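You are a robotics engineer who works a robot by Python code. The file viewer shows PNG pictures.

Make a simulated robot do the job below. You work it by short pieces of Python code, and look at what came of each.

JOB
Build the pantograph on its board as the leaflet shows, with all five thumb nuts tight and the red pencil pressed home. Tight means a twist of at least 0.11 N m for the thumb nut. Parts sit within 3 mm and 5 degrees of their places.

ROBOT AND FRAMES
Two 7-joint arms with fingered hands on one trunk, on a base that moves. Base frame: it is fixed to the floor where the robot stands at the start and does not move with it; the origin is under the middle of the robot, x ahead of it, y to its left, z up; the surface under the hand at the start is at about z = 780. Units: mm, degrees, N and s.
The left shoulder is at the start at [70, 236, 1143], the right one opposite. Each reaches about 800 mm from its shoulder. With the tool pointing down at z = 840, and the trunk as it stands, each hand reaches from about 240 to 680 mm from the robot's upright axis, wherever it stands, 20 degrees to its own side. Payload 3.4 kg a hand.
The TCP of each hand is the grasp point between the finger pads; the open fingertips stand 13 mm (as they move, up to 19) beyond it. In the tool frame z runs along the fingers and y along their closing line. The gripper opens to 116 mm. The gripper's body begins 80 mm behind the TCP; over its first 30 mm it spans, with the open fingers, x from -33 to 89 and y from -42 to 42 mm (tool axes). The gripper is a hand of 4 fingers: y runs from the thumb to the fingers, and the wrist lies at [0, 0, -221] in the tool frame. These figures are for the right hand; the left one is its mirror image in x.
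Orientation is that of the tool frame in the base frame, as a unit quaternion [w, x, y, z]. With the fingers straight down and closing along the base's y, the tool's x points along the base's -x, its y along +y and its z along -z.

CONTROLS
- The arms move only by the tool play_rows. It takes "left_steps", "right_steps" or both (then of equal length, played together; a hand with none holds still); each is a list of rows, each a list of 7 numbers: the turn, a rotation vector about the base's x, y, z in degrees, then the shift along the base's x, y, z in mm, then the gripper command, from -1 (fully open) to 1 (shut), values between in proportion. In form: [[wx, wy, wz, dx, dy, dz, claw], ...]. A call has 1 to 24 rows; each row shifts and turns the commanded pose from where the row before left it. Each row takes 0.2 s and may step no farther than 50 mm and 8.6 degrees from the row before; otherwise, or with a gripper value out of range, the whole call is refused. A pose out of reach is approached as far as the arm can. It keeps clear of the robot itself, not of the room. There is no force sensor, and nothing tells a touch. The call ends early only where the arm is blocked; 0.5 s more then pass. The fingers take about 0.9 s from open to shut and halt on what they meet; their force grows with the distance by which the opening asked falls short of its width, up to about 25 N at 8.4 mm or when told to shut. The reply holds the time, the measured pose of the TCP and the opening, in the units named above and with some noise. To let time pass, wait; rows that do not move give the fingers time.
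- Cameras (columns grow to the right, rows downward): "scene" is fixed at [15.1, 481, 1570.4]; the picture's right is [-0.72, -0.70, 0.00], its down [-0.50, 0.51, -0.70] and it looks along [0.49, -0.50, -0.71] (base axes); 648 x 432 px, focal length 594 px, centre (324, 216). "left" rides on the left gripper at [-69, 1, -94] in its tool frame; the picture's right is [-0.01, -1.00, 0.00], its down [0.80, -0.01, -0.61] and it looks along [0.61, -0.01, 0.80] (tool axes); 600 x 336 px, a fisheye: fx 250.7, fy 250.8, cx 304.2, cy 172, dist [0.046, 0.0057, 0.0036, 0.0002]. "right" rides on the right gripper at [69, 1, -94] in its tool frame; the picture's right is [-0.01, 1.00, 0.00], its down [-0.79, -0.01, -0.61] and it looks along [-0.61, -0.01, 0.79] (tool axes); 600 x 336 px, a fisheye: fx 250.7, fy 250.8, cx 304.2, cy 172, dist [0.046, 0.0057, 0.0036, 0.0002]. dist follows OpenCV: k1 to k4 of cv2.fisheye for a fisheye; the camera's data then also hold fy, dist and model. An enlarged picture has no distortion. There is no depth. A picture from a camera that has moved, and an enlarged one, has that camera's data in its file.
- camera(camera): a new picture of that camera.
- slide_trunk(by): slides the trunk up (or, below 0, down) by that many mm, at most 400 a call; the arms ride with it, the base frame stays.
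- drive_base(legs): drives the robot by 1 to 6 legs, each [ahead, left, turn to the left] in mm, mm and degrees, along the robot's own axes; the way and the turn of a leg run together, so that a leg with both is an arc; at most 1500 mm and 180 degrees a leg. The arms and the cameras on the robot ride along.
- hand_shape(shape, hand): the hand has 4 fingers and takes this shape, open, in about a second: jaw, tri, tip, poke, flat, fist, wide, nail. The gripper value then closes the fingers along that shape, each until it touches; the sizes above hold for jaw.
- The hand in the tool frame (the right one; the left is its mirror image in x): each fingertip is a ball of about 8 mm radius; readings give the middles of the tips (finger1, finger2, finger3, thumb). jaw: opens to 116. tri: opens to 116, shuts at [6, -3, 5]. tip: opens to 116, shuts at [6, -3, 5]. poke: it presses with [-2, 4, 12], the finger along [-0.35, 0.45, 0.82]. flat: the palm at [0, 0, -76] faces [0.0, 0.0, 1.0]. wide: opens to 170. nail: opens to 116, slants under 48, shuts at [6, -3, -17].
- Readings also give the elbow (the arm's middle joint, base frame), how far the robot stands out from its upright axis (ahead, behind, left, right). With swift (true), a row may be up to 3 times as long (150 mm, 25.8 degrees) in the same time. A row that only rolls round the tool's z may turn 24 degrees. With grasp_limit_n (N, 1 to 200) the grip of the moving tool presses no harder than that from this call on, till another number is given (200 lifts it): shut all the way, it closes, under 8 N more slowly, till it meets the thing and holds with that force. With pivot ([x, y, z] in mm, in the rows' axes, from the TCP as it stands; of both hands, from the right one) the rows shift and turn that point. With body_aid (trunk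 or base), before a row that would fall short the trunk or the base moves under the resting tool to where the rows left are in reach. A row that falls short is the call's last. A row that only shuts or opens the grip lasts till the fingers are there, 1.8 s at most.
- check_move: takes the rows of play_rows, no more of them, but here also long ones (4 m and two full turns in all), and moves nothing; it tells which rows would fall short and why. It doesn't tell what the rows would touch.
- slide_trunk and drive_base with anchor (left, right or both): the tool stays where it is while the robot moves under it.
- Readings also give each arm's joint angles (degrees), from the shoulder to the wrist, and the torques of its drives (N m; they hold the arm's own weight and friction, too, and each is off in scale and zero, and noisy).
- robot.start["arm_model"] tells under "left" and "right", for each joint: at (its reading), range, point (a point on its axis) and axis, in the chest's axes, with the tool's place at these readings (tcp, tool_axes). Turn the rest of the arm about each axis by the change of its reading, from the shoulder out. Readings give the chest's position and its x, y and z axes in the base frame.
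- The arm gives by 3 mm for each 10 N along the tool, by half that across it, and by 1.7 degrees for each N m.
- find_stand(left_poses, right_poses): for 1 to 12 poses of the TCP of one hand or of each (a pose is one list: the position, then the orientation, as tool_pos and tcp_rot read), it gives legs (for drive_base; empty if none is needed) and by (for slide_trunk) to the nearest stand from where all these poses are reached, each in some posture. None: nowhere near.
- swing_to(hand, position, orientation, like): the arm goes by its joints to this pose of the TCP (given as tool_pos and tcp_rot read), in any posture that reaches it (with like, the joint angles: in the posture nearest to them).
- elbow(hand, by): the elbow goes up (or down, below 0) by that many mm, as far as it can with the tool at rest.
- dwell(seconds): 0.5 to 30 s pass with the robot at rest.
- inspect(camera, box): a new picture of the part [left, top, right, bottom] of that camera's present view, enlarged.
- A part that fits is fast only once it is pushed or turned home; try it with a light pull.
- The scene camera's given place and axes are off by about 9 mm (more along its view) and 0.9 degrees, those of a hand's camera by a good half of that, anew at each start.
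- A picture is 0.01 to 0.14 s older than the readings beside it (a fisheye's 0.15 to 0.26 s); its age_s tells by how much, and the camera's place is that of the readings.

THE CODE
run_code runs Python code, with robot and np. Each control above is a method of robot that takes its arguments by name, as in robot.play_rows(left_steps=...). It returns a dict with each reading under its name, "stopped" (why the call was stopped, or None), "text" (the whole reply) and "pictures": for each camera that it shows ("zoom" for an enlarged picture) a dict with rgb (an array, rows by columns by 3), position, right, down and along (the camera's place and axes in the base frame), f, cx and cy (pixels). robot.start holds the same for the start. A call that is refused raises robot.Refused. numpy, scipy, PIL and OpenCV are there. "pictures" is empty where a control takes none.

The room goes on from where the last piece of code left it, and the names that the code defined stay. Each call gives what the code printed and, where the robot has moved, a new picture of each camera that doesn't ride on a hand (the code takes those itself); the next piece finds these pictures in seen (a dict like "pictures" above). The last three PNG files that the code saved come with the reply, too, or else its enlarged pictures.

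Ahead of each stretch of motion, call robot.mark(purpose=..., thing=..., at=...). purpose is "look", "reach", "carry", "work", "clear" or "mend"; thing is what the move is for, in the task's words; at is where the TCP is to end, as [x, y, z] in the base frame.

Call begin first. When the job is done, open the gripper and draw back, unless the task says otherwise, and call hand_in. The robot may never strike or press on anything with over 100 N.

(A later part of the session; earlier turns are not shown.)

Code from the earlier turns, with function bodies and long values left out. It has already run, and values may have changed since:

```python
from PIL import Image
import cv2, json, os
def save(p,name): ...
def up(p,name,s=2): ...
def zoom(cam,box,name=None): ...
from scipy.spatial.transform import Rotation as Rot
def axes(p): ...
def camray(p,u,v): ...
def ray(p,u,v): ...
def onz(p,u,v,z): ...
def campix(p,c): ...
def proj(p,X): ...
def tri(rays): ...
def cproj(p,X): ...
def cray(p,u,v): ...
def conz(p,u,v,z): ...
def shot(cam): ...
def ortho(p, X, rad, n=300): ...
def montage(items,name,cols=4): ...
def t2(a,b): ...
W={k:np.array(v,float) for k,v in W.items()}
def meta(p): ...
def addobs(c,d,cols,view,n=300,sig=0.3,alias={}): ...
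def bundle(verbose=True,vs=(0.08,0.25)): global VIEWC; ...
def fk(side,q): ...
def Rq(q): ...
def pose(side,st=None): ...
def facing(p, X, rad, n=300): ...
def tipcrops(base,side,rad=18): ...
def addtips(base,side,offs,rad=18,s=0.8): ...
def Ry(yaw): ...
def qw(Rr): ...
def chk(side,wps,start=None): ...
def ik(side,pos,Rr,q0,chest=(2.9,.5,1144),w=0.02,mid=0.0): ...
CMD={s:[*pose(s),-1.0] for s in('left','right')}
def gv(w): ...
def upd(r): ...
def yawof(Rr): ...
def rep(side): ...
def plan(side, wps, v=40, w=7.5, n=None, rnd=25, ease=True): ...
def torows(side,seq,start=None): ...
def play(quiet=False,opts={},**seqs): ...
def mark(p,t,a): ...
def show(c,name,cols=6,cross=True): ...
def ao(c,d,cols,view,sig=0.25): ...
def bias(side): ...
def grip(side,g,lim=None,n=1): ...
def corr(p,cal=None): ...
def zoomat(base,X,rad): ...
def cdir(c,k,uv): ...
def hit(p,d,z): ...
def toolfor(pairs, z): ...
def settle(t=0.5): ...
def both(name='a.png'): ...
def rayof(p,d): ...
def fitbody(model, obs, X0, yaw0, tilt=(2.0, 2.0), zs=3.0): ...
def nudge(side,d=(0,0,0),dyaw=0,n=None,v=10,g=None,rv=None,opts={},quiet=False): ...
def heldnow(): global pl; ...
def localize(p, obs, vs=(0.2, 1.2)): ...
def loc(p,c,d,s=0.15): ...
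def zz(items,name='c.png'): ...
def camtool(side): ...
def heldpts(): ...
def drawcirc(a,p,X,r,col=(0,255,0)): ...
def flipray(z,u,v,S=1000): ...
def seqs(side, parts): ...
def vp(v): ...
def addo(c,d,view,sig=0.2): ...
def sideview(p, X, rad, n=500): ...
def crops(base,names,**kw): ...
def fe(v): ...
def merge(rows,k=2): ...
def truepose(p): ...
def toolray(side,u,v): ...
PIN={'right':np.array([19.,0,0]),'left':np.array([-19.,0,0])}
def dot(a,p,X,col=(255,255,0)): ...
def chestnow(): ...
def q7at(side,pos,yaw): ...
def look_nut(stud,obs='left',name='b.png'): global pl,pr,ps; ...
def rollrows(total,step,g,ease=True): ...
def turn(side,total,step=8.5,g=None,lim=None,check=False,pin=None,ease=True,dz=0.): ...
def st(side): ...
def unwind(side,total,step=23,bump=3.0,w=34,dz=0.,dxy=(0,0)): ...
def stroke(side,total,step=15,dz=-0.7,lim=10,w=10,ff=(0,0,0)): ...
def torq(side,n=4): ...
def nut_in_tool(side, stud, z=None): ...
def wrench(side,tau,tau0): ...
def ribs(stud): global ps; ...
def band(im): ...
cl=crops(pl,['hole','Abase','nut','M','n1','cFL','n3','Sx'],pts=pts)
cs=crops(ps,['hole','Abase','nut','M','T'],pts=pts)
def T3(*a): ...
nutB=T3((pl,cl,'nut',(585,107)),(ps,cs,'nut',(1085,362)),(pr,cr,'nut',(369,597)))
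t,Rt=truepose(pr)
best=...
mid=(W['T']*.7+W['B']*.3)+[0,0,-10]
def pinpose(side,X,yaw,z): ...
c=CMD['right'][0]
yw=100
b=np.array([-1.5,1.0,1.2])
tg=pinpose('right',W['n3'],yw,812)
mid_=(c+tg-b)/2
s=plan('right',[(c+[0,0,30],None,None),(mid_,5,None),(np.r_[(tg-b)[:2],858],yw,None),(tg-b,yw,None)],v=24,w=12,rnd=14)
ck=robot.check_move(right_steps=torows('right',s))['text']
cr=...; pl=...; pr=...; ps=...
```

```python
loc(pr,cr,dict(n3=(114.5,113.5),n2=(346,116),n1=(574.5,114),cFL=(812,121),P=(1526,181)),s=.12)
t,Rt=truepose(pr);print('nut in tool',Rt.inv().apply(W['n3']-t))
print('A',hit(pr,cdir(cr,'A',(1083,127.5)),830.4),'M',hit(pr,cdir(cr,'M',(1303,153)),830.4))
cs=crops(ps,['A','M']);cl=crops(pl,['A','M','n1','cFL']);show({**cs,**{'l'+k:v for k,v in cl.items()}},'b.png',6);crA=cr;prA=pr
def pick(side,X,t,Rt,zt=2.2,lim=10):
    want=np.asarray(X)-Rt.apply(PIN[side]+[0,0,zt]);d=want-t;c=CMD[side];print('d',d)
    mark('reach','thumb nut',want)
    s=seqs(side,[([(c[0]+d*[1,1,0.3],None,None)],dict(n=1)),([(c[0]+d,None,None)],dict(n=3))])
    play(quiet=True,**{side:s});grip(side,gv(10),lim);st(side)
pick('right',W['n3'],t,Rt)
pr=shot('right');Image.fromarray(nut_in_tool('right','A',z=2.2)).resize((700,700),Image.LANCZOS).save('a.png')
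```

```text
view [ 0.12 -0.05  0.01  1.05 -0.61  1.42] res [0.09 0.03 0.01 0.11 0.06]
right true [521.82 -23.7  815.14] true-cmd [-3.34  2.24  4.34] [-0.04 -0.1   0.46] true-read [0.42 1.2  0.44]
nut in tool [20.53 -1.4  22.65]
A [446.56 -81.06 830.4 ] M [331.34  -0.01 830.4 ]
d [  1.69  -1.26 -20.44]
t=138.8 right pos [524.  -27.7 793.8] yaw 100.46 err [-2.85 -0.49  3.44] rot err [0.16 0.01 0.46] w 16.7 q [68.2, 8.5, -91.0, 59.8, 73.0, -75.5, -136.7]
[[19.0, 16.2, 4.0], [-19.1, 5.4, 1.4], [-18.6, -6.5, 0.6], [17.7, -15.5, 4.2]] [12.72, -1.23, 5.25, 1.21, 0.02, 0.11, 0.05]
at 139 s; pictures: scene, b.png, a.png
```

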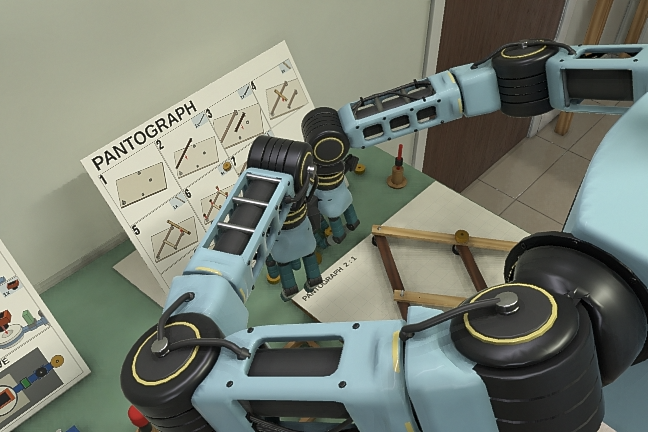

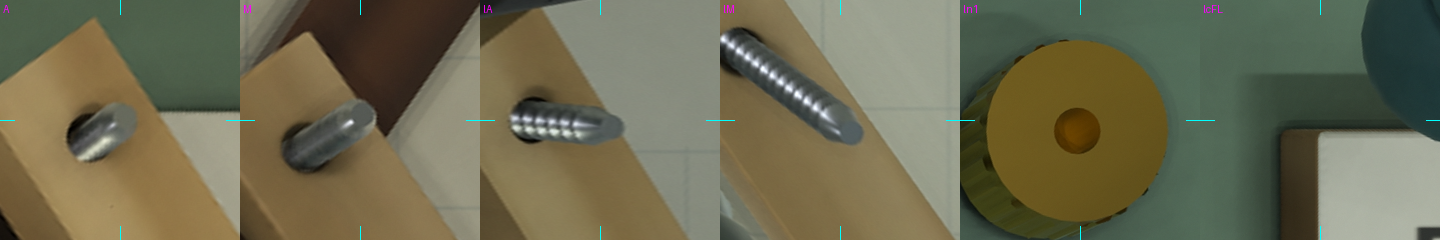

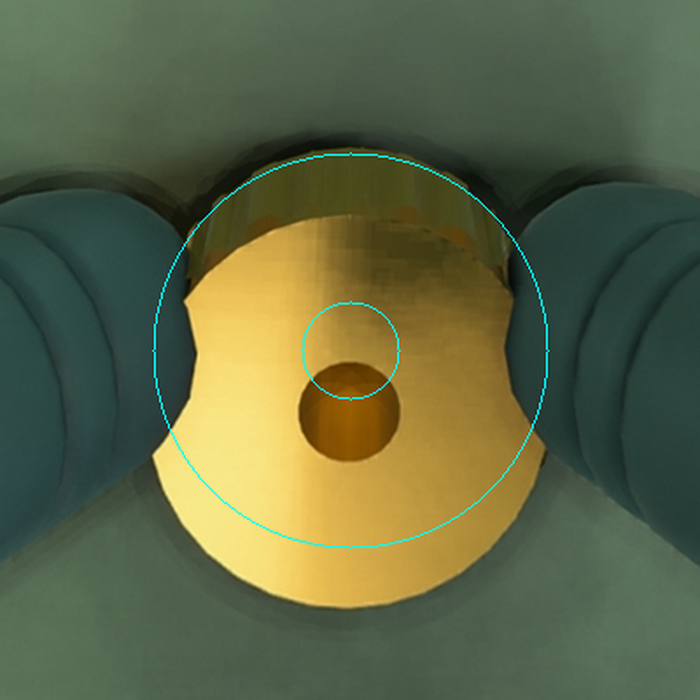

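```python
a0=nut_in_tool('right','A',z=2.2);settle();pr=shot('right');a1=nut_in_tool('right','A',z=2.2)
Image.fromarray(np.hstack([a0,a1])).resize((1400,700),Image.LANCZOS).save('a.png')
cr=crops(pr,['n3','n2','n1','cFL','P']);show(cr,'b.png',7)
```

```text
at 139 s; pictures: scene, a.png, b.png
```

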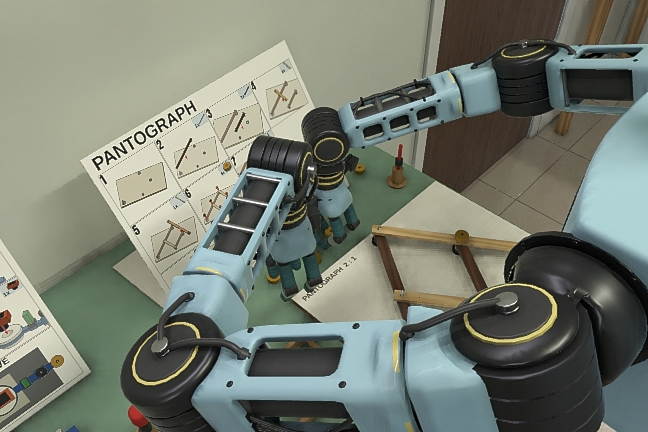

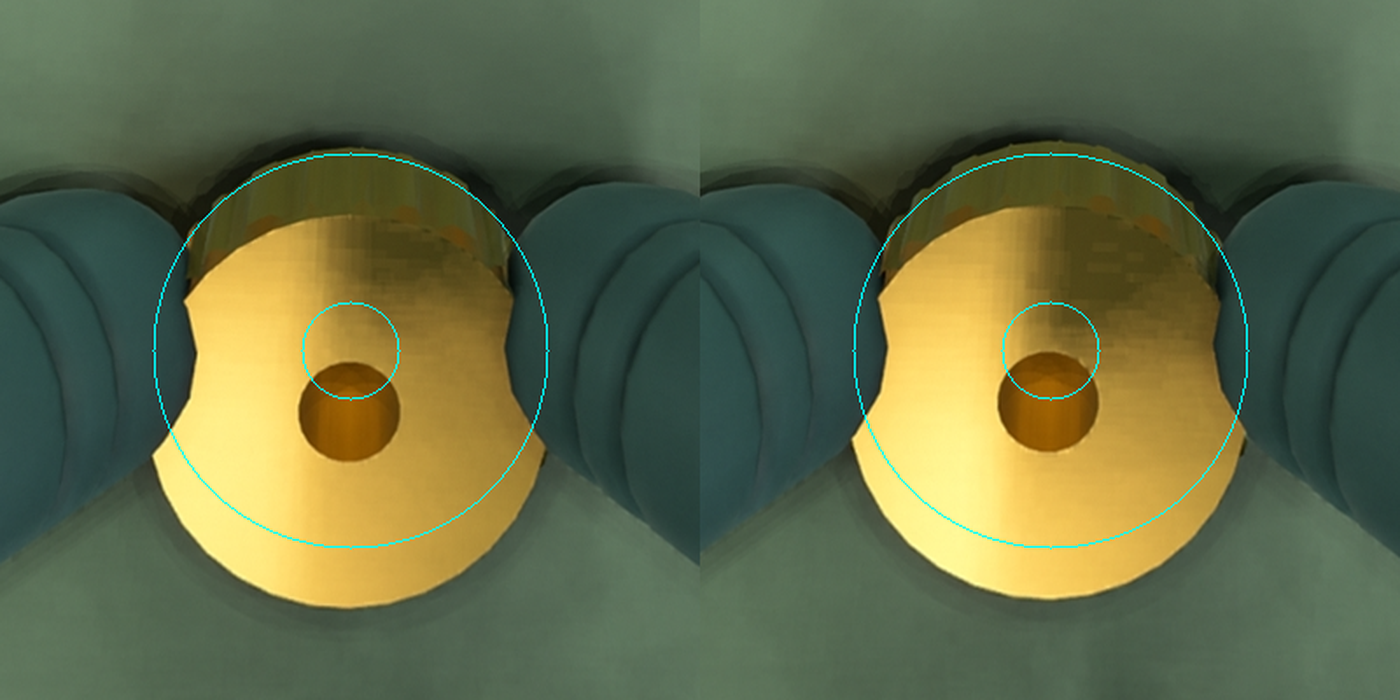

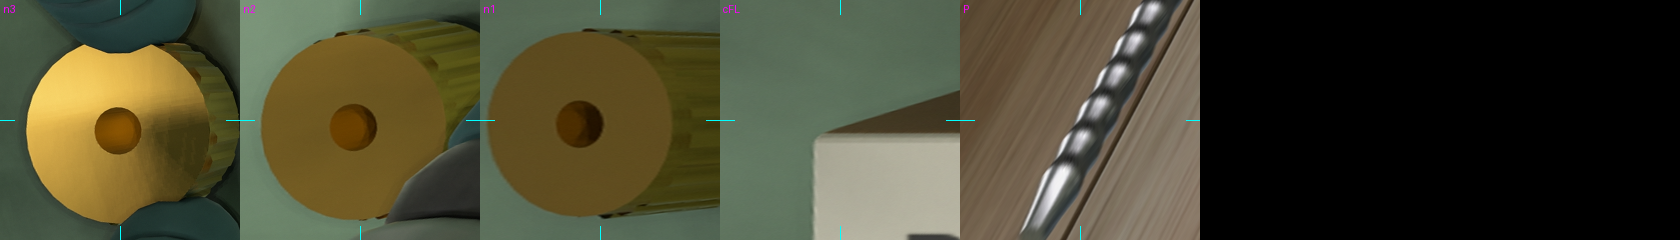

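```python
NT=np.array([16.2,-0.1,2.0]);W['A']=np.array([446.6,-81.0,830.4])
for y in(110,120):print(y,q7at('right',W['A']-Ry(y).apply(NT)+[0,0,17],y))
def carry_nut(side,stud,yw,NT,b,zt=866,via=[],v=24,w=8,swift=False):
    tg=W[stud]+[0,0,17.5]-Ry(yw).apply(NT);c=CMD[side][0];b=np.array(b,float)
    s=seqs(side,[([(c+[0,0,16],None,None)],dict(n=2)),([(np.r_[c[:2],zt],None,None),*via,(np.r_[(tg-b)[:2],zt],yw,None),(tg-b,yw,None)],dict(v=v,w=w,rnd=14))])
    ck=robot.check_move(**{side+'_steps':merge(torows(side,s),1 if len(s)<=24 else 2)})['text'];print(len(s),ck)
    if not ck.startswith('every'): return False
    mark('carry','thumb nut',tg)
    play(quiet=True,opts=dict(swift=True) if swift else {},**{side:s});settle();rep(side);st(side);return True
if carry_nut('right','A',120,NT,(-3,1.5,3),zt=858):
    pl=shot('left');pr=shot('right');ps=shot('scene')
    t,Rt=pose('right');pts=dict(W);pts['nut']=t+Rt.apply(NT);W['NB']=W['B']+[0,0,2];pts['NB']=W['NB']
    cr=crops(pr,['nut','n2','n1','cFL','M','P','NB'],pts=pts);cs=crops(ps,['nut'],pts=pts);cl=crops(pl,['M','A','n1','cFL'])
    show({**cr,**{'s'+k:v for k,v in cs.items()},**{'l'+k:v for k,v in cl.items()}},'a.png',7)
    montage([(sideview(pl,W['A']+[0,0,4],24,600),'l'),(sideview(ps,W['A']+[0,0,6],24,600),'s'),(cv2.resize(nut_in_tool('right','A',z=2.2),(600,600)),'r')],'b.png',3)
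```

```text
110 (array([  71.,   28.,  -92.,   96.,   73.,  -82., -130.]), np.float64(0.0))
120 (array([  72.,   28.,  -93.,   97.,   73.,  -81., -139.]), np.float64(0.0))
11 every row is in reach
right fingertips at the last pose, as now bent (base frame): [[433.0, -94.0, 847.0], [421.0, -57.0, 849.0], [436.0, -48.0, 849.0], [462.0, -76.0, 847.0]]
t=142.6 right pos [435.  -69.3 850.8] yaw 120.10 err [-6.41 -0.78  3.9 ] rot err [-0.26  0.02  0.1 ] w 17.2 q [71.9, 28.9, -91.8, 98.6, 72.4, -82.3, -138.9]
[[18.8, 17.0, 4.7], [-19.8, 8.9, 1.4], [-18.9, -9.7, 2.4], [18.5, -16.8, 3.6]] [11.04, -0.38, 6.47, 1.39, 0.05, 0.17, 0.03]
at 143 s; pictures: scene, a.png, b.png
```

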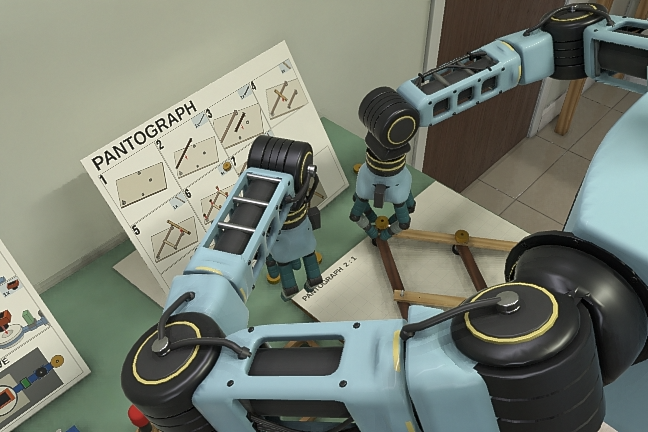

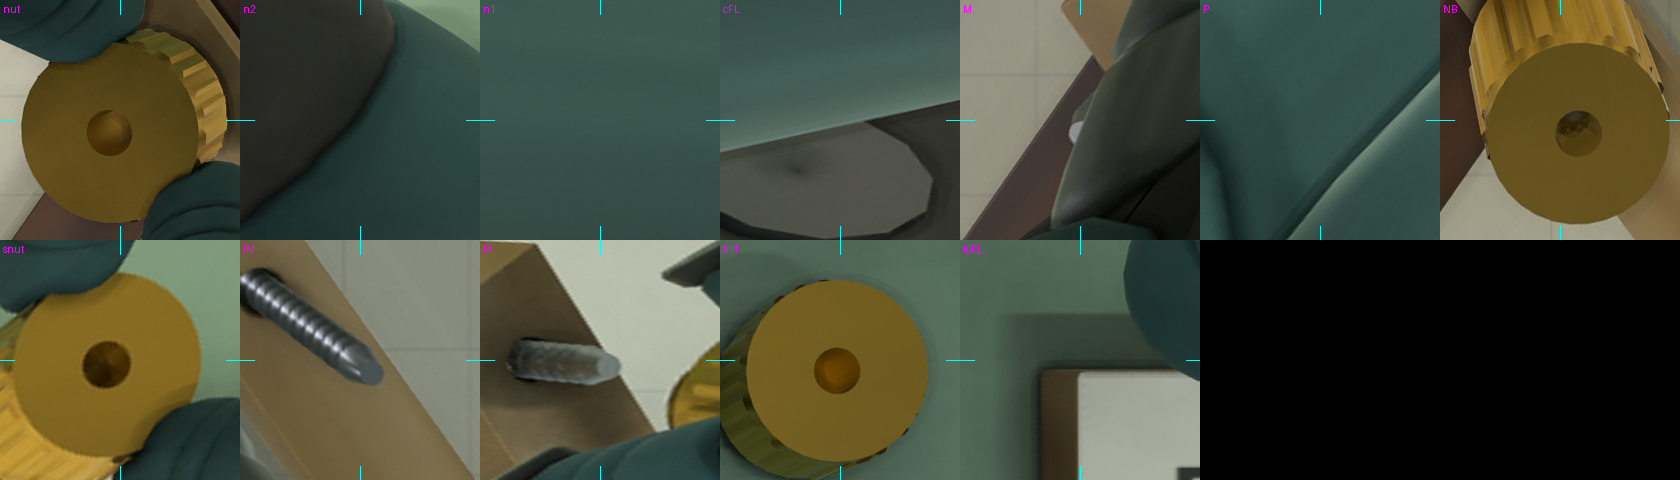

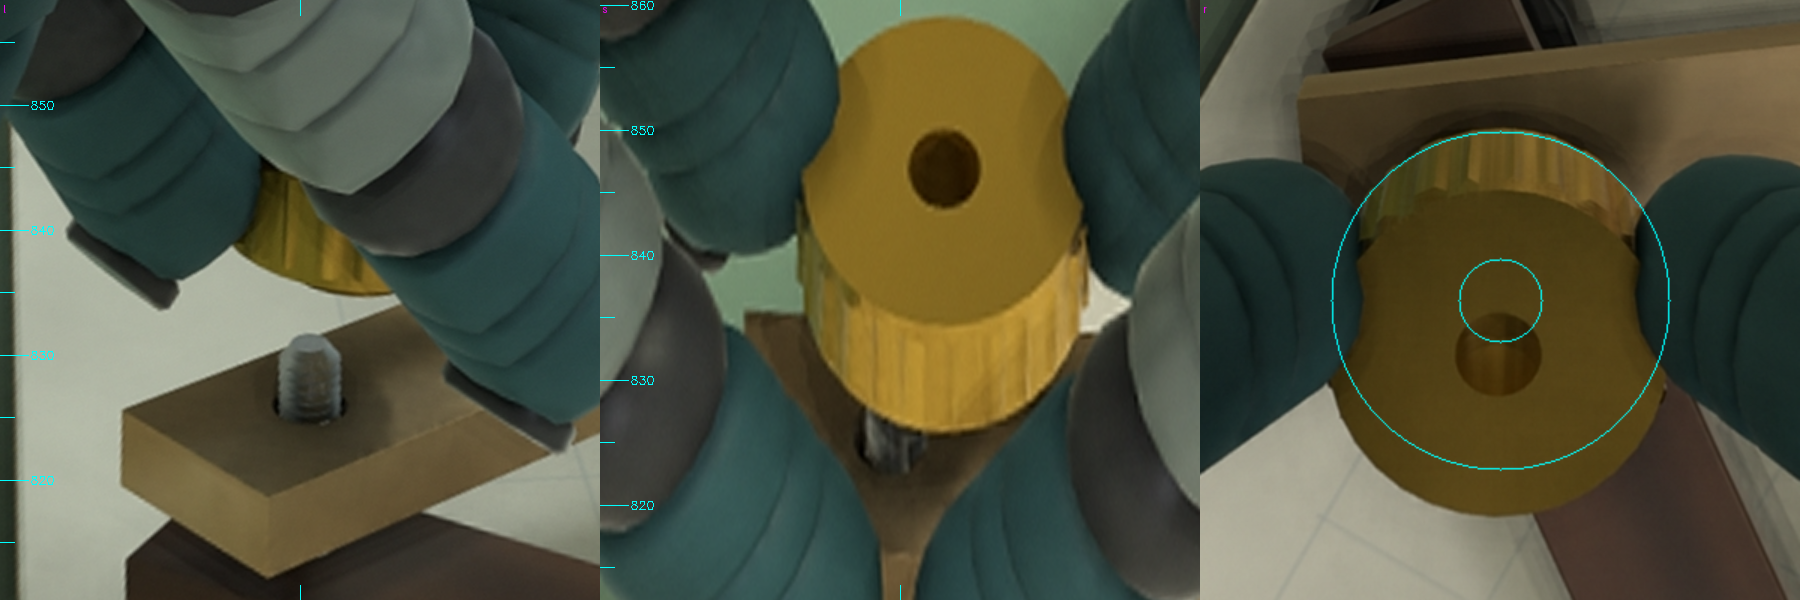

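```python
cr2=crops(pr,['cFR','cNR','pen','n5','S','T','cNL']);show(cr2,'a.png',7)
```

```text
at 143 s; pictures: a.png
```

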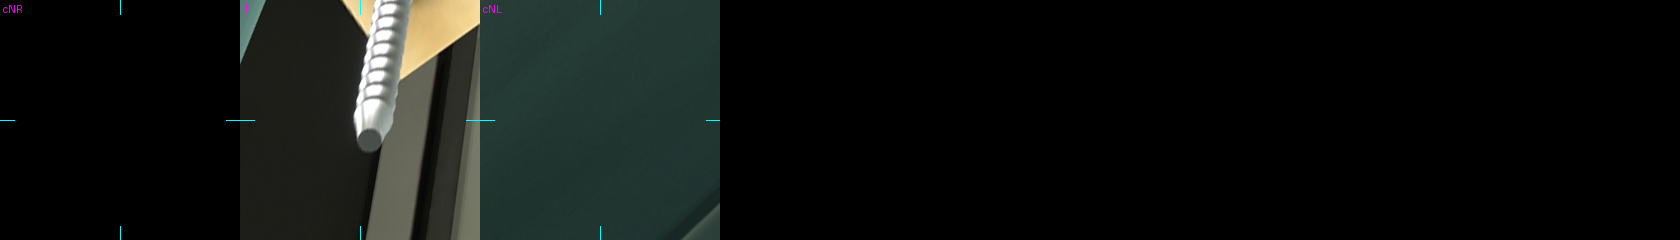

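```python
localize(pr,[(W['T'],cdir(cr2,'T',(369,140)),.4),(W['M'],cdir(cr,'M',(1080,132)),.4)],vs=(.1,1.))
loc(pl,cl,dict(M=(372,373),n1=(837,370.5),cFL=(1078,372)))
X,e=tri([rayof(pr,cdir(cr,'nut',(109.5,133))),rayof(ps,cdir(cs,'nut',(106,364)))]);print('nut',X,e,'minus A',X-W['A'])
print('A from left',hit(pl,cdir(cl,'A',(609,367)),830.4))
def latvec(p,X):
    o,A=corr(p);d=(X-o)*[1,1,0];d/=np.linalg.norm(d);return np.cross(d,[0,0,1.])
r1=latvec(pl,W['A']);r2=latvec(ps,W['A']);print(r1,r2,np.linalg.solve(np.array([r1[:2],r2[:2]]),[4.2,4.1]),(X-W['A'])@r1,(X-W['A'])@r2)
t,Rt=truepose(pr);print(Rt.inv().apply(X-t))
```

```text
view [ 0.01 -0.05  0.03 -0.71  0.13  1.06] res [0.27 0.13]
view [ 0.07 -0.01  0.3   1.21 -0.26  0.15] res [0.07 0.06 0.13]
nut [442.35 -81.36 849.19] [np.float64(0.18895708323866925), np.float64(0.1889570832386367)] minus A [-4.25 -0.36 18.79]
A from left [446.28 -81.48 830.4 ]
[-1.   0.1  0. ] [-0.8 -0.6  0. ] [-4.32 -1.08] 4.19193642719063 3.606356022525584
right true [434.26 -68.02 850.82] true-cmd [-7.16  0.5   3.92] [-0.3   0.02  0.28] true-read [-0.74  1.28  0.02]
[15.6  -0.27  1.7 ]
at 143 s; pictures: none, as the robot has not moved
```

```python
def set_nut(side,d,dz):
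    c=CMD[side];d=np.array([d[0],d[1],0.])
    mark('carry','thumb nut',pose(side)[0]+d+[0,0,dz])
    s=seqs(side,[([(c[0]+d+[0,0,-1.5],None,None)],dict(n=1)),([(c[0]+d+[0,0,dz],None,None)],dict(n=3))])
    play(quiet=True,**{side:s});settle();rep(side);st(side)
def look_nut(stud,side='right',name='b.png',z=2.2):
    global pl,pr,ps
    pl=shot('left');pr=shot('right');ps=shot('scene')
    po=pl if side=='right' else pr;it=[]
    for p,nm in((po,'other'),(ps,'scene')):
        try: it.append((sideview(p,W[stud]+[0,0,-2],24,600),nm))
        except Exception as e: print(nm,e)
    it.append((cv2.resize(nut_in_tool(side,stud,z=z),(600,600)),'own'))
    montage(it,name,len(it))
set_nut('right',(3.85,0.9),-10)
look_nut('A')
```

```text
t=144.2 right pos [441.9 -69.  841.6] yaw 120.15 err [-3.36 -1.38  4.7 ] rot err [ 0.04 -0.16  0.16] w 17.2 q [70.9, 28.5, -92.2, 96.8, 71.6, -80.9, -140.0]
[[18.8, 17.0, 4.7], [-19.8, 8.9, 1.4], [-18.9, -9.7, 2.4], [18.5, -16.8, 3.6]] [11.65, 0.2, 6.56, 1.38, 0.0, 0.11, 0.05]
at 144 s; pictures: scene, b.png
```

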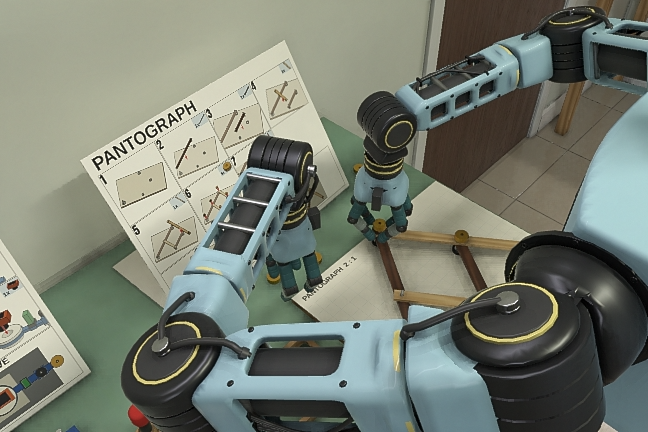

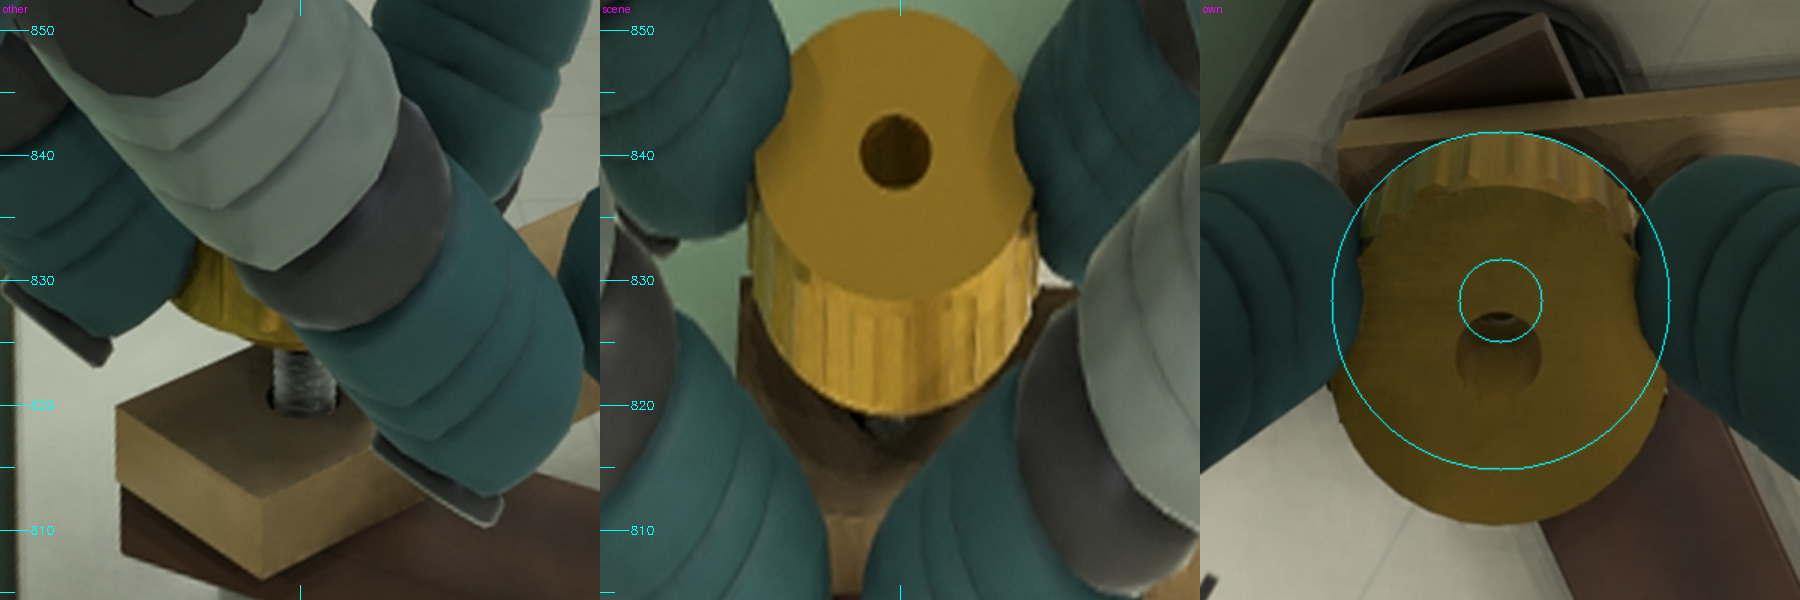

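```python
def stroke(side,total,step=15,dz=-0.7,lim=10,w=10,ff=(0,0,0),pin=None,pre=0.):
    c=CMD[side];off=c[1].apply(PIN[side] if pin is None else pin);rows=rollrows(total,step,gv(w))
    u=np.r_[0,np.cumsum([r_[2] for r_ in rows])/total];h=np.diff(u**2.2);ff=np.array(ff,float)
    for r_,hh in zip(rows,h): r_[3:6]=[float(x) for x in ff*hh+[0,0,dz*r_[2]/total]]
    if abs(c[2]-gv(w))>1e-6: rows=[[0.]*6+[gv(w)]]+rows
    if pre: rows=[[0.]*5+[pre/2,gv(w)]]*2+rows
    r=upd(robot.play_rows(**{side+'_steps':rows},pivot=[float(x) for x in off],swift=bool(step>8.6),grasp_limit_n=lim))
    Rz=Rot.from_euler('z',total,degrees=True);CMD[side]=[c[0]+off-Rz.apply(off)+[0,0,dz+pre]+ff,Rz*c[1],gv(w)]
    if r['stopped']: print('STOPPED',r['text'])
    st(side);rep(side);return r
nudge('right',(0,0,-5.6),n=2,quiet=True);settle();rep('right');st('right');look_nut('A',name='a.png')
print(turn('right',-300,check=True,pin=[16,0,0]))
```

```text
t=145.6 right pos [441.2 -68.9 835.6] yaw 120.15 err [-4.06 -1.28  4.3 ] rot err [-0.02 -0.26  0.16] w 17.1 q [70.5, 28.1, -92.4, 95.9, 71.2, -80.4, -140.3]
[[19.1, 15.1, 4.3], [-18.8, 6.5, 0.9], [-19.2, -5.5, 1.3], [17.4, -16.7, 4.2]] [10.38, 0.67, 6.5, 1.56, -0.15, 0.22, 0.05]
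Traceback (most recent call last):
  File "code94", line 13, in <module>
    print(turn('right',-300,check=True,pin=[16,0,0]))
          ~~~~^^^^^^^^^^^^^^^^^^^^^^^^^^^^^^^^^^^^^^
  File "code74", line 7, in turn
    if check: return robot.check_move(**kw)['text']
                     ~~~~~~~~~~~~~~~~^^^^^^
Refused: the rows must be a list of 1 to 24 entries
at 146 s; pictures: scene, a.png
```

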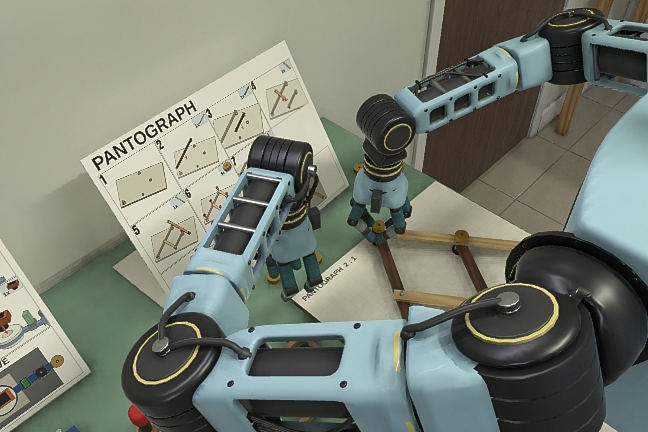

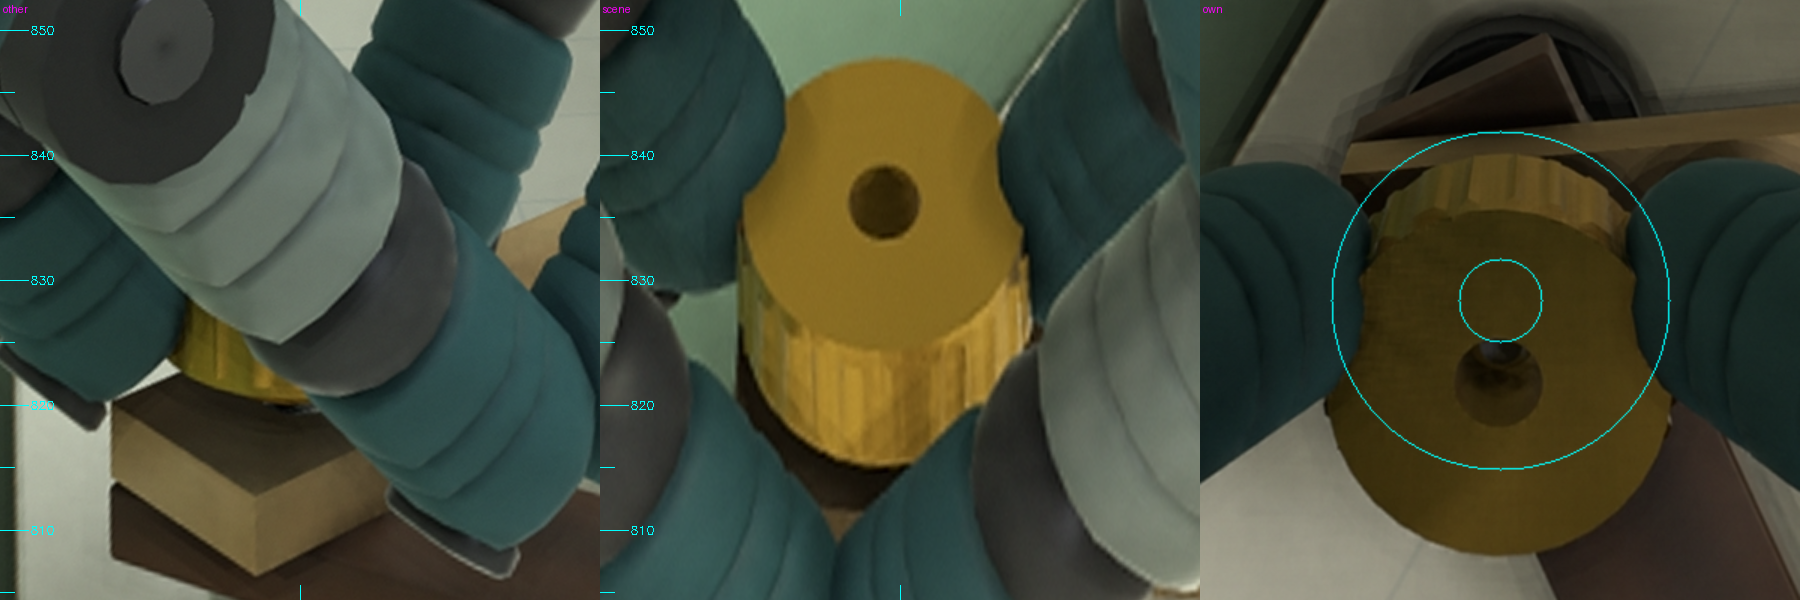

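```python
def recentre(side,nt,dyaw=0,zt=2.2,w=34):
    c=CMD[side];X=c[0]+c[1].apply(nt);R2=Rot.from_euler('z',dyaw,degrees=True)*c[1]
    p2=X-R2.apply(PIN[side]+[0,0,zt])
    s=[] if abs(c[2]-gv(w))<1e-6 else [[c[0],c[1],gv(w)]]
    keep=CMD[side];CMD[side]=[c[0],c[1],gv(w)];s+=plan(side,[(p2,R2,gv(w))],v=10,w=8,ease=False);CMD[side]=keep
    play(quiet=True,**{side:s});settle();rep(side);st(side)
mark('work','thumb nut',pose('right')[0])
recentre('right',[15.2,0,1.0],dyaw=22)
look_nut('A',name='a.png')
print(turn('right',-322,step=15,check=True))
```

```text
t=148.1 right pos [435.1 -69.9 835.7] yaw 141.97 err [-2.79 -0.81  3.2 ] rot err [-0.   -0.   -0.03] w 35.2 q [71.6, 28.8, -94.0, 97.8, 71.9, -79.7, -160.8]
[[18.7, 25.5, 3.9], [-19.0, 23.7, 4.5], [-18.7, -24.3, 5.1], [17.8, -25.1, 4.5]] [10.8, 0.18, 7.09, 1.54, 0.05, 0.17, 0.09]
every row is in reach
right fingertips at the last pose, as now bent (base frame): [[449.0, -106.0, 832.0], [411.0, -106.0, 831.0], [411.0, -57.0, 831.0], [448.0, -56.0, 832.0]]
at 148 s; pictures: scene, a.png
```

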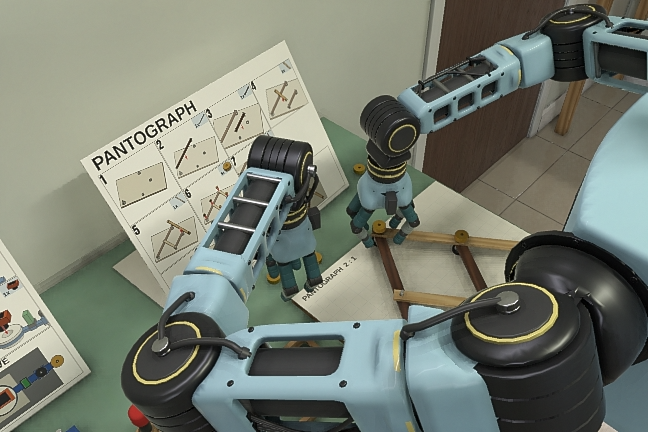

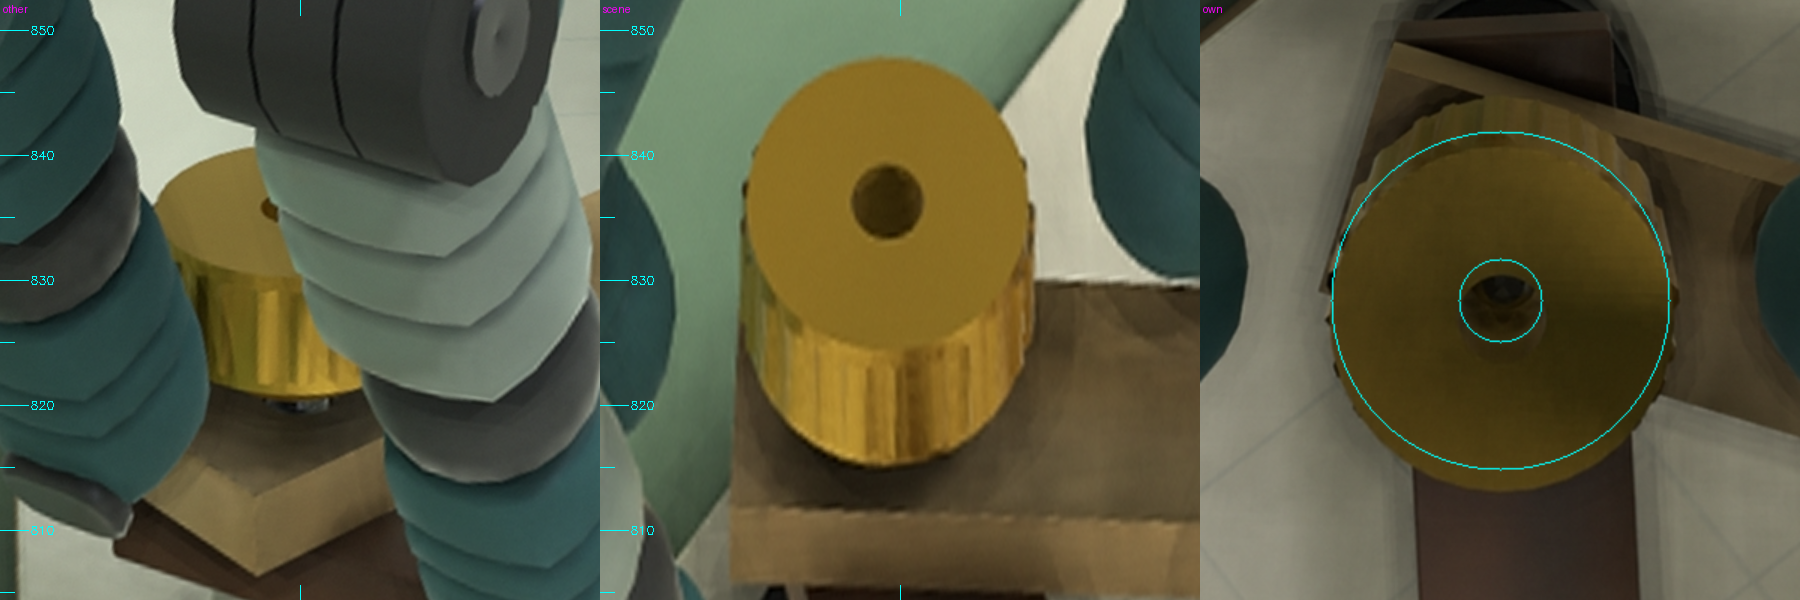

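```python
r=stroke('right',-322,dz=0,ff=(0.3,0.3,-2.0));settle();st('right')
look_nut('A',name='a.png')
```

```text
[[18.5, 14.5, 3.8], [-19.3, 5.8, 1.0], [-19.0, -5.7, 0.6], [17.4, -17.5, 4.2]] [8.01, 0.28, 4.31, 2.74, -0.11, 0.03, 0.14]
t=153.9 right pos [430.5 -82.7 834.4] yaw 179.66 err [-3.66 -2.22  3.9 ] rot err [ 0.34 -0.11 -0.34] w 17.1 q [40.4, 24.7, -57.9, 100.1, 47.0, -100.9, 148.1]
[[18.5, 14.5, 3.8], [-19.3, 5.8, 1.0], [-19.0, -5.7, 0.6], [17.4, -17.5, 4.2]] [8.67, 0.28, 3.87, 2.71, -0.04, 0.06, 0.05]
at 154 s; pictures: scene, a.png
```

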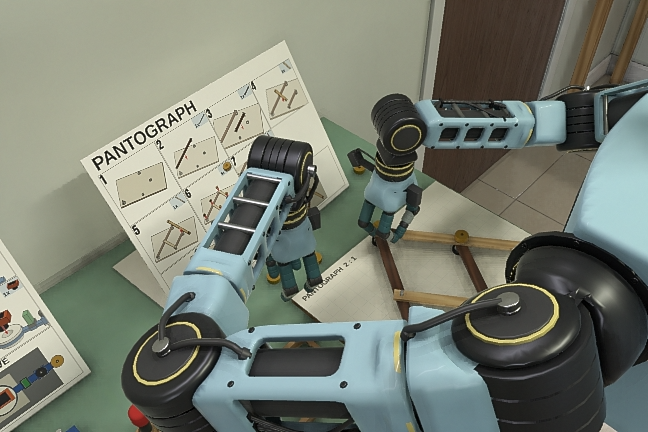

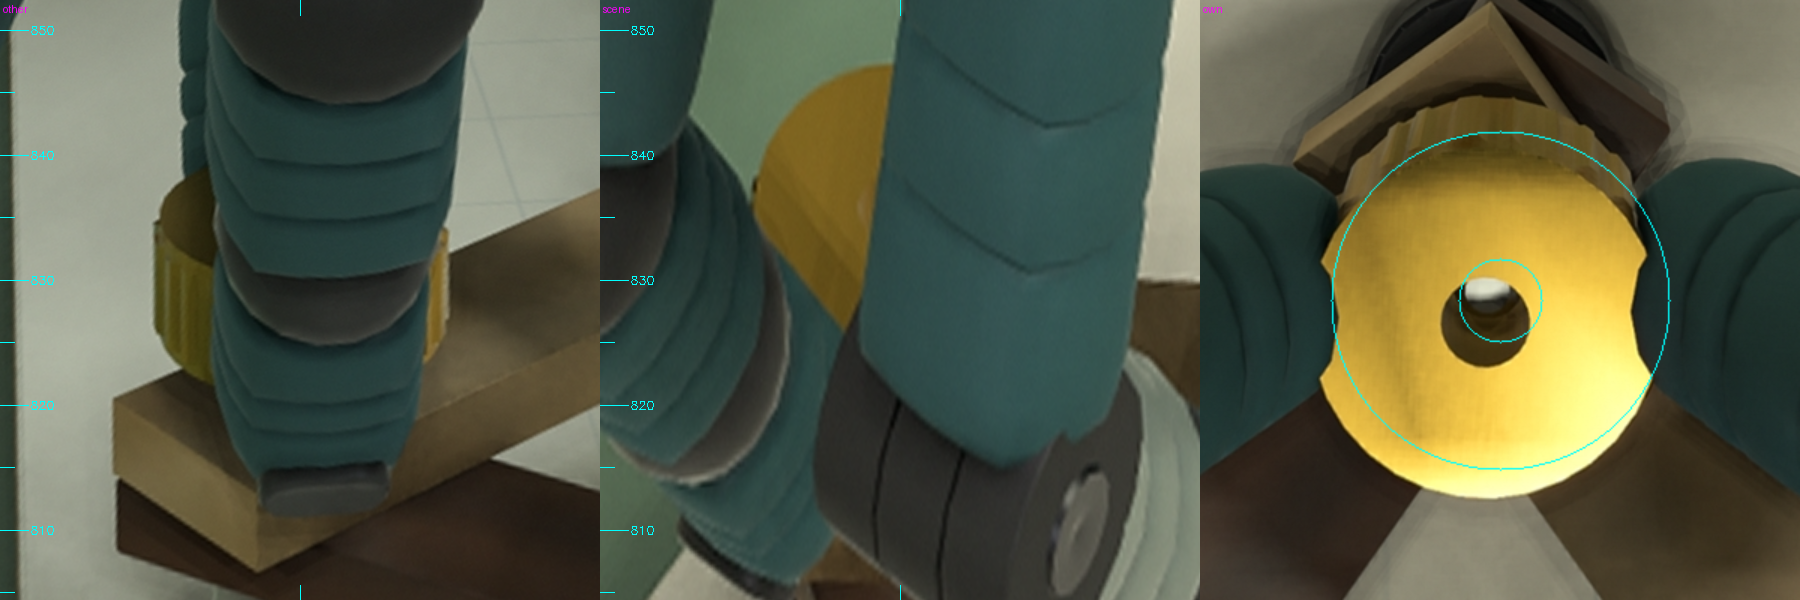

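```python
r=unwind('right',322,dz=2.0,dxy=(-0.3,-0.3))
r=stroke('right',-322,dz=-0.3,ff=(0.3,0.5,-0.8))
r=unwind('right',322,dz=0.8,dxy=(-0.3,-0.5));settle();rep('right');st('right')
look_nut('A',name='a.png')
```

```text
[[18.8, 15.8, 4.0], [-19.3, 6.1, 1.3], [-18.1, -6.4, 0.4], [18.3, -17.4, 3.7]] [9.52, -0.82, 4.75, 3.76, 0.03, 0.14, 0.09]
t=164.7 right pos [430.  -80.2 836. ] yaw -179.66 err [-4.16  0.08  4.6 ] rot err [0.   0.11 0.34] w 17.2 q [40.4, 24.1, -57.4, 100.1, 46.9, -101.9, 147.7]
t=169.7 right pos [433.1 -70.5 836.4] yaw 141.93 err [-4.79 -1.41  4.2 ] rot err [ 0.03 -0.25 -0.07] w 34.9 q [72.1, 28.9, -94.8, 98.3, 71.9, -79.2, -160.2]
[[18.7, 25.3, 3.5], [-19.5, 24.3, 4.5], [-18.7, -25.0, 4.1], [17.5, -25.2, 4.1]] [10.95, -0.25, 6.25, 1.79, 0.01, 0.09, 0.03]
at 170 s; pictures: scene, a.png
```

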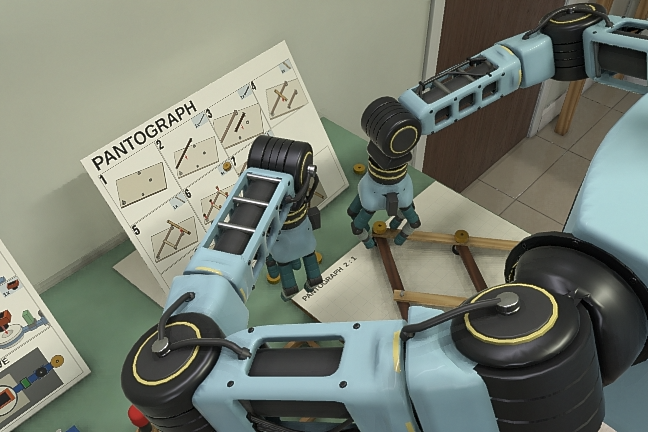

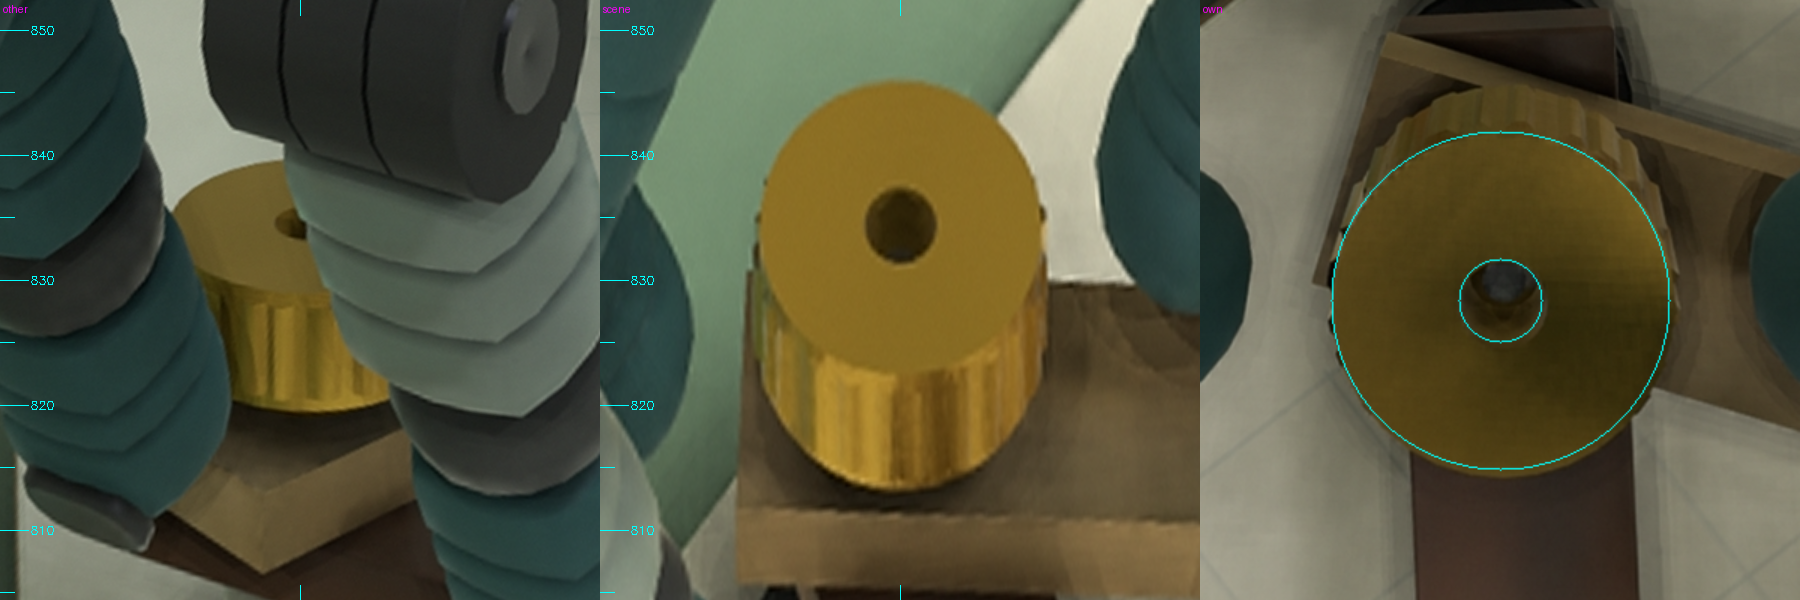

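```python
r=stroke('right',-322,dz=-0.4,ff=(0.3,0.5,-0.8))
r=unwind('right',322,dz=0.8,dxy=(-0.3,-0.5));settle();rep('right');st('right')
look_nut('A',name='a.png')
```

```text
[[18.8, 16.2, 4.4], [-19.4, 5.5, 0.9], [-18.9, -6.1, 0.2], [17.2, -17.3, 3.2]] [9.91, -0.8, 4.91, 3.49, -0.18, 0.27, 0.12]
t=175.5 right pos [430.1 -80.8 834.9] yaw 179.89 err [-4.06 -0.52  3.9 ] rot err [-0.11  0.   -0.11] w 17.6 q [40.6, 24.2, -57.9, 99.9, 46.8, -101.5, 148.2]
t=180.7 right pos [434.5 -71.4 835.4] yaw 142.08 err [-3.39 -2.31  3.6 ] rot err [-0.04 -0.11  0.08] w 34.8 q [71.9, 29.2, -94.3, 98.3, 71.9, -79.4, -160.7]
[[19.1, 24.0, 3.8], [-18.6, 24.8, 3.8], [-19.1, -24.0, 4.0], [17.5, -25.2, 4.0]] [10.8, 0.03, 6.34, 1.38, 0.09, 0.21, 0.07]
at 181 s; pictures: scene, a.png
```

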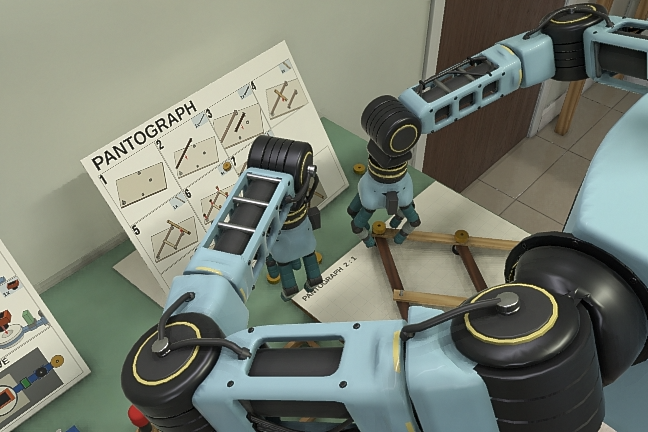

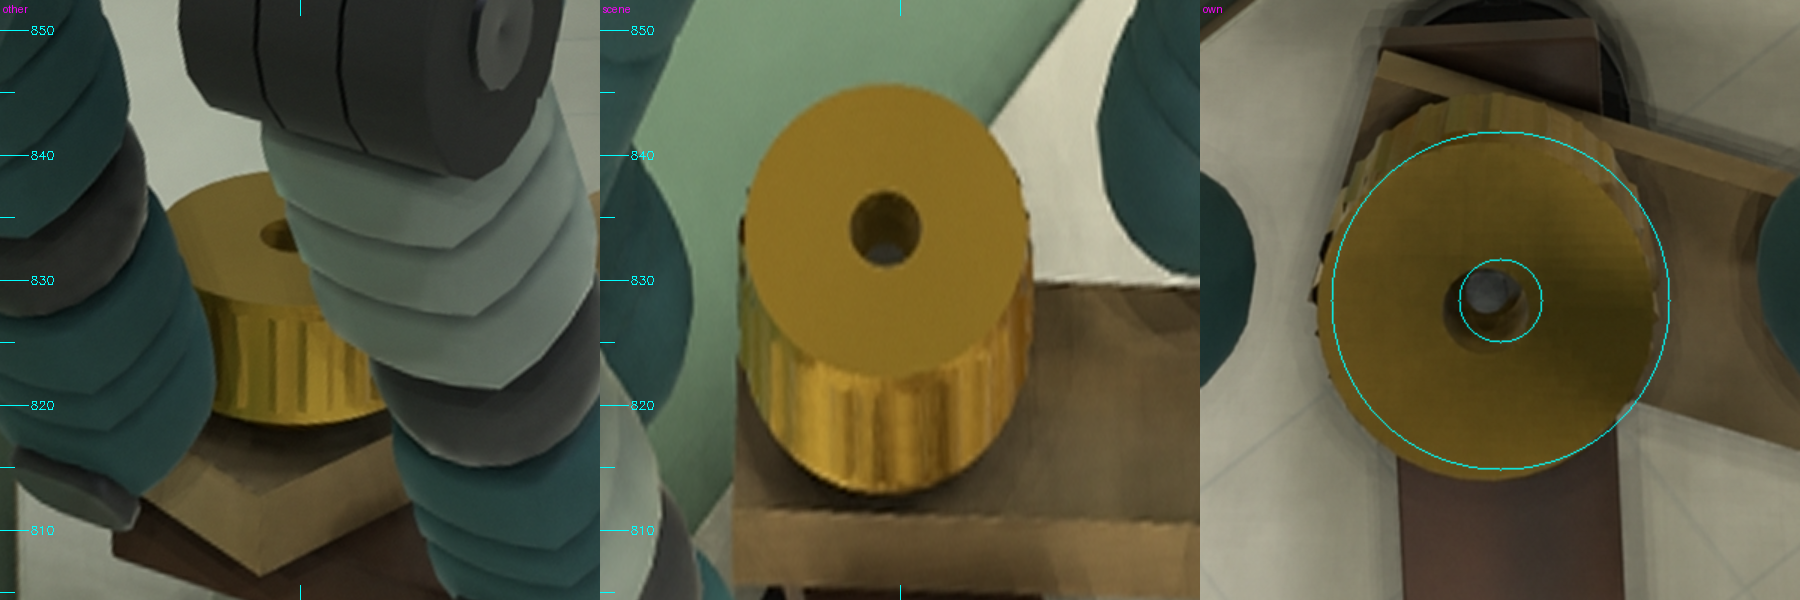

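```python
yw=55;tg=pinpose('left',W['n1'],yw,812);b=np.array([0.5,-0.5,0])
s=plan('left',[(np.r_[(tg-b)[:2],850],yw,gv(34)),(tg-b,yw,gv(34))],v=24,w=8,rnd=22)
print(np.array([[*a[0],yawof(a[1])] for a in s]))
ck=robot.check_move(left_steps=torows('left',s))['text'];print(ck)
for y in(140,150,160,-160,-170):print(y,q7at('left',pinpose('left',W['P'],y,830),y))
if ck.startswith('every'):
    mark('reach','thumb nut',tg)
    play(left=s);settle();rep('left')
    pl=shot('left');pr=shot('right');ps=shot('scene');both()
    cl=crops(pl,['n1','n2','cFL','M','T','P','NB']);show(cl,'b.png',7)
```

```text
[[458.56 119.47 871.65  67.99]
 [473.98 109.51 865.62  64.37]
 [491.1   98.44 858.91  60.35]
 [507.57  87.8  851.64  56.48]
 [513.82  83.76 835.57  55.01]
 [513.87  83.73 819.51  55.  ]
 [513.87  83.73 812.    55.  ]]
every row is in reach
left fingertips at the last pose, as now bent (base frame): [[505.0, 112.0, 808.0], [483.0, 81.0, 807.0], [521.0, 54.0, 808.0], [543.0, 85.0, 808.0]]
140 (array([  31.,   34.,  -77.,  134., -141.,  104.,  138.]), np.float64(0.0))
150 (array([  28.,   34.,  -74.,  135., -142.,  105.,  146.]), np.float64(0.0))
160 (array([  25.,   34.,  -71.,  135., -144.,  107.,  153.]), np.float64(0.0))
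-160 (array([   1.,   26.,  -51.,  137., -161.,  115.,  172.]), np.float64(0.6))
-170 (array([  11.,   31.,  -59.,  136., -153.,  112.,  172.]), np.float64(0.0))
t=182.6 left pos [512.9  85.1 810.8] yaw 55.03 err [-0.97  1.37 -1.2 ] rot err [0.1  0.05 0.03] w 33.7 q [64.1, 21.1, -82.6, 74.4, -112.9, 81.5, 18.6]
t=183.1 left pos [512.7  85.2 810.7] yaw 55.03 err [-1.17  1.47 -1.3 ] rot err [ 0.05 -0.1   0.03] w 33.7 q [64.1, 21.1, -82.6, 74.5, -112.9, 81.4, 18.6]
at 183 s; pictures: scene, a.png, b.png
```

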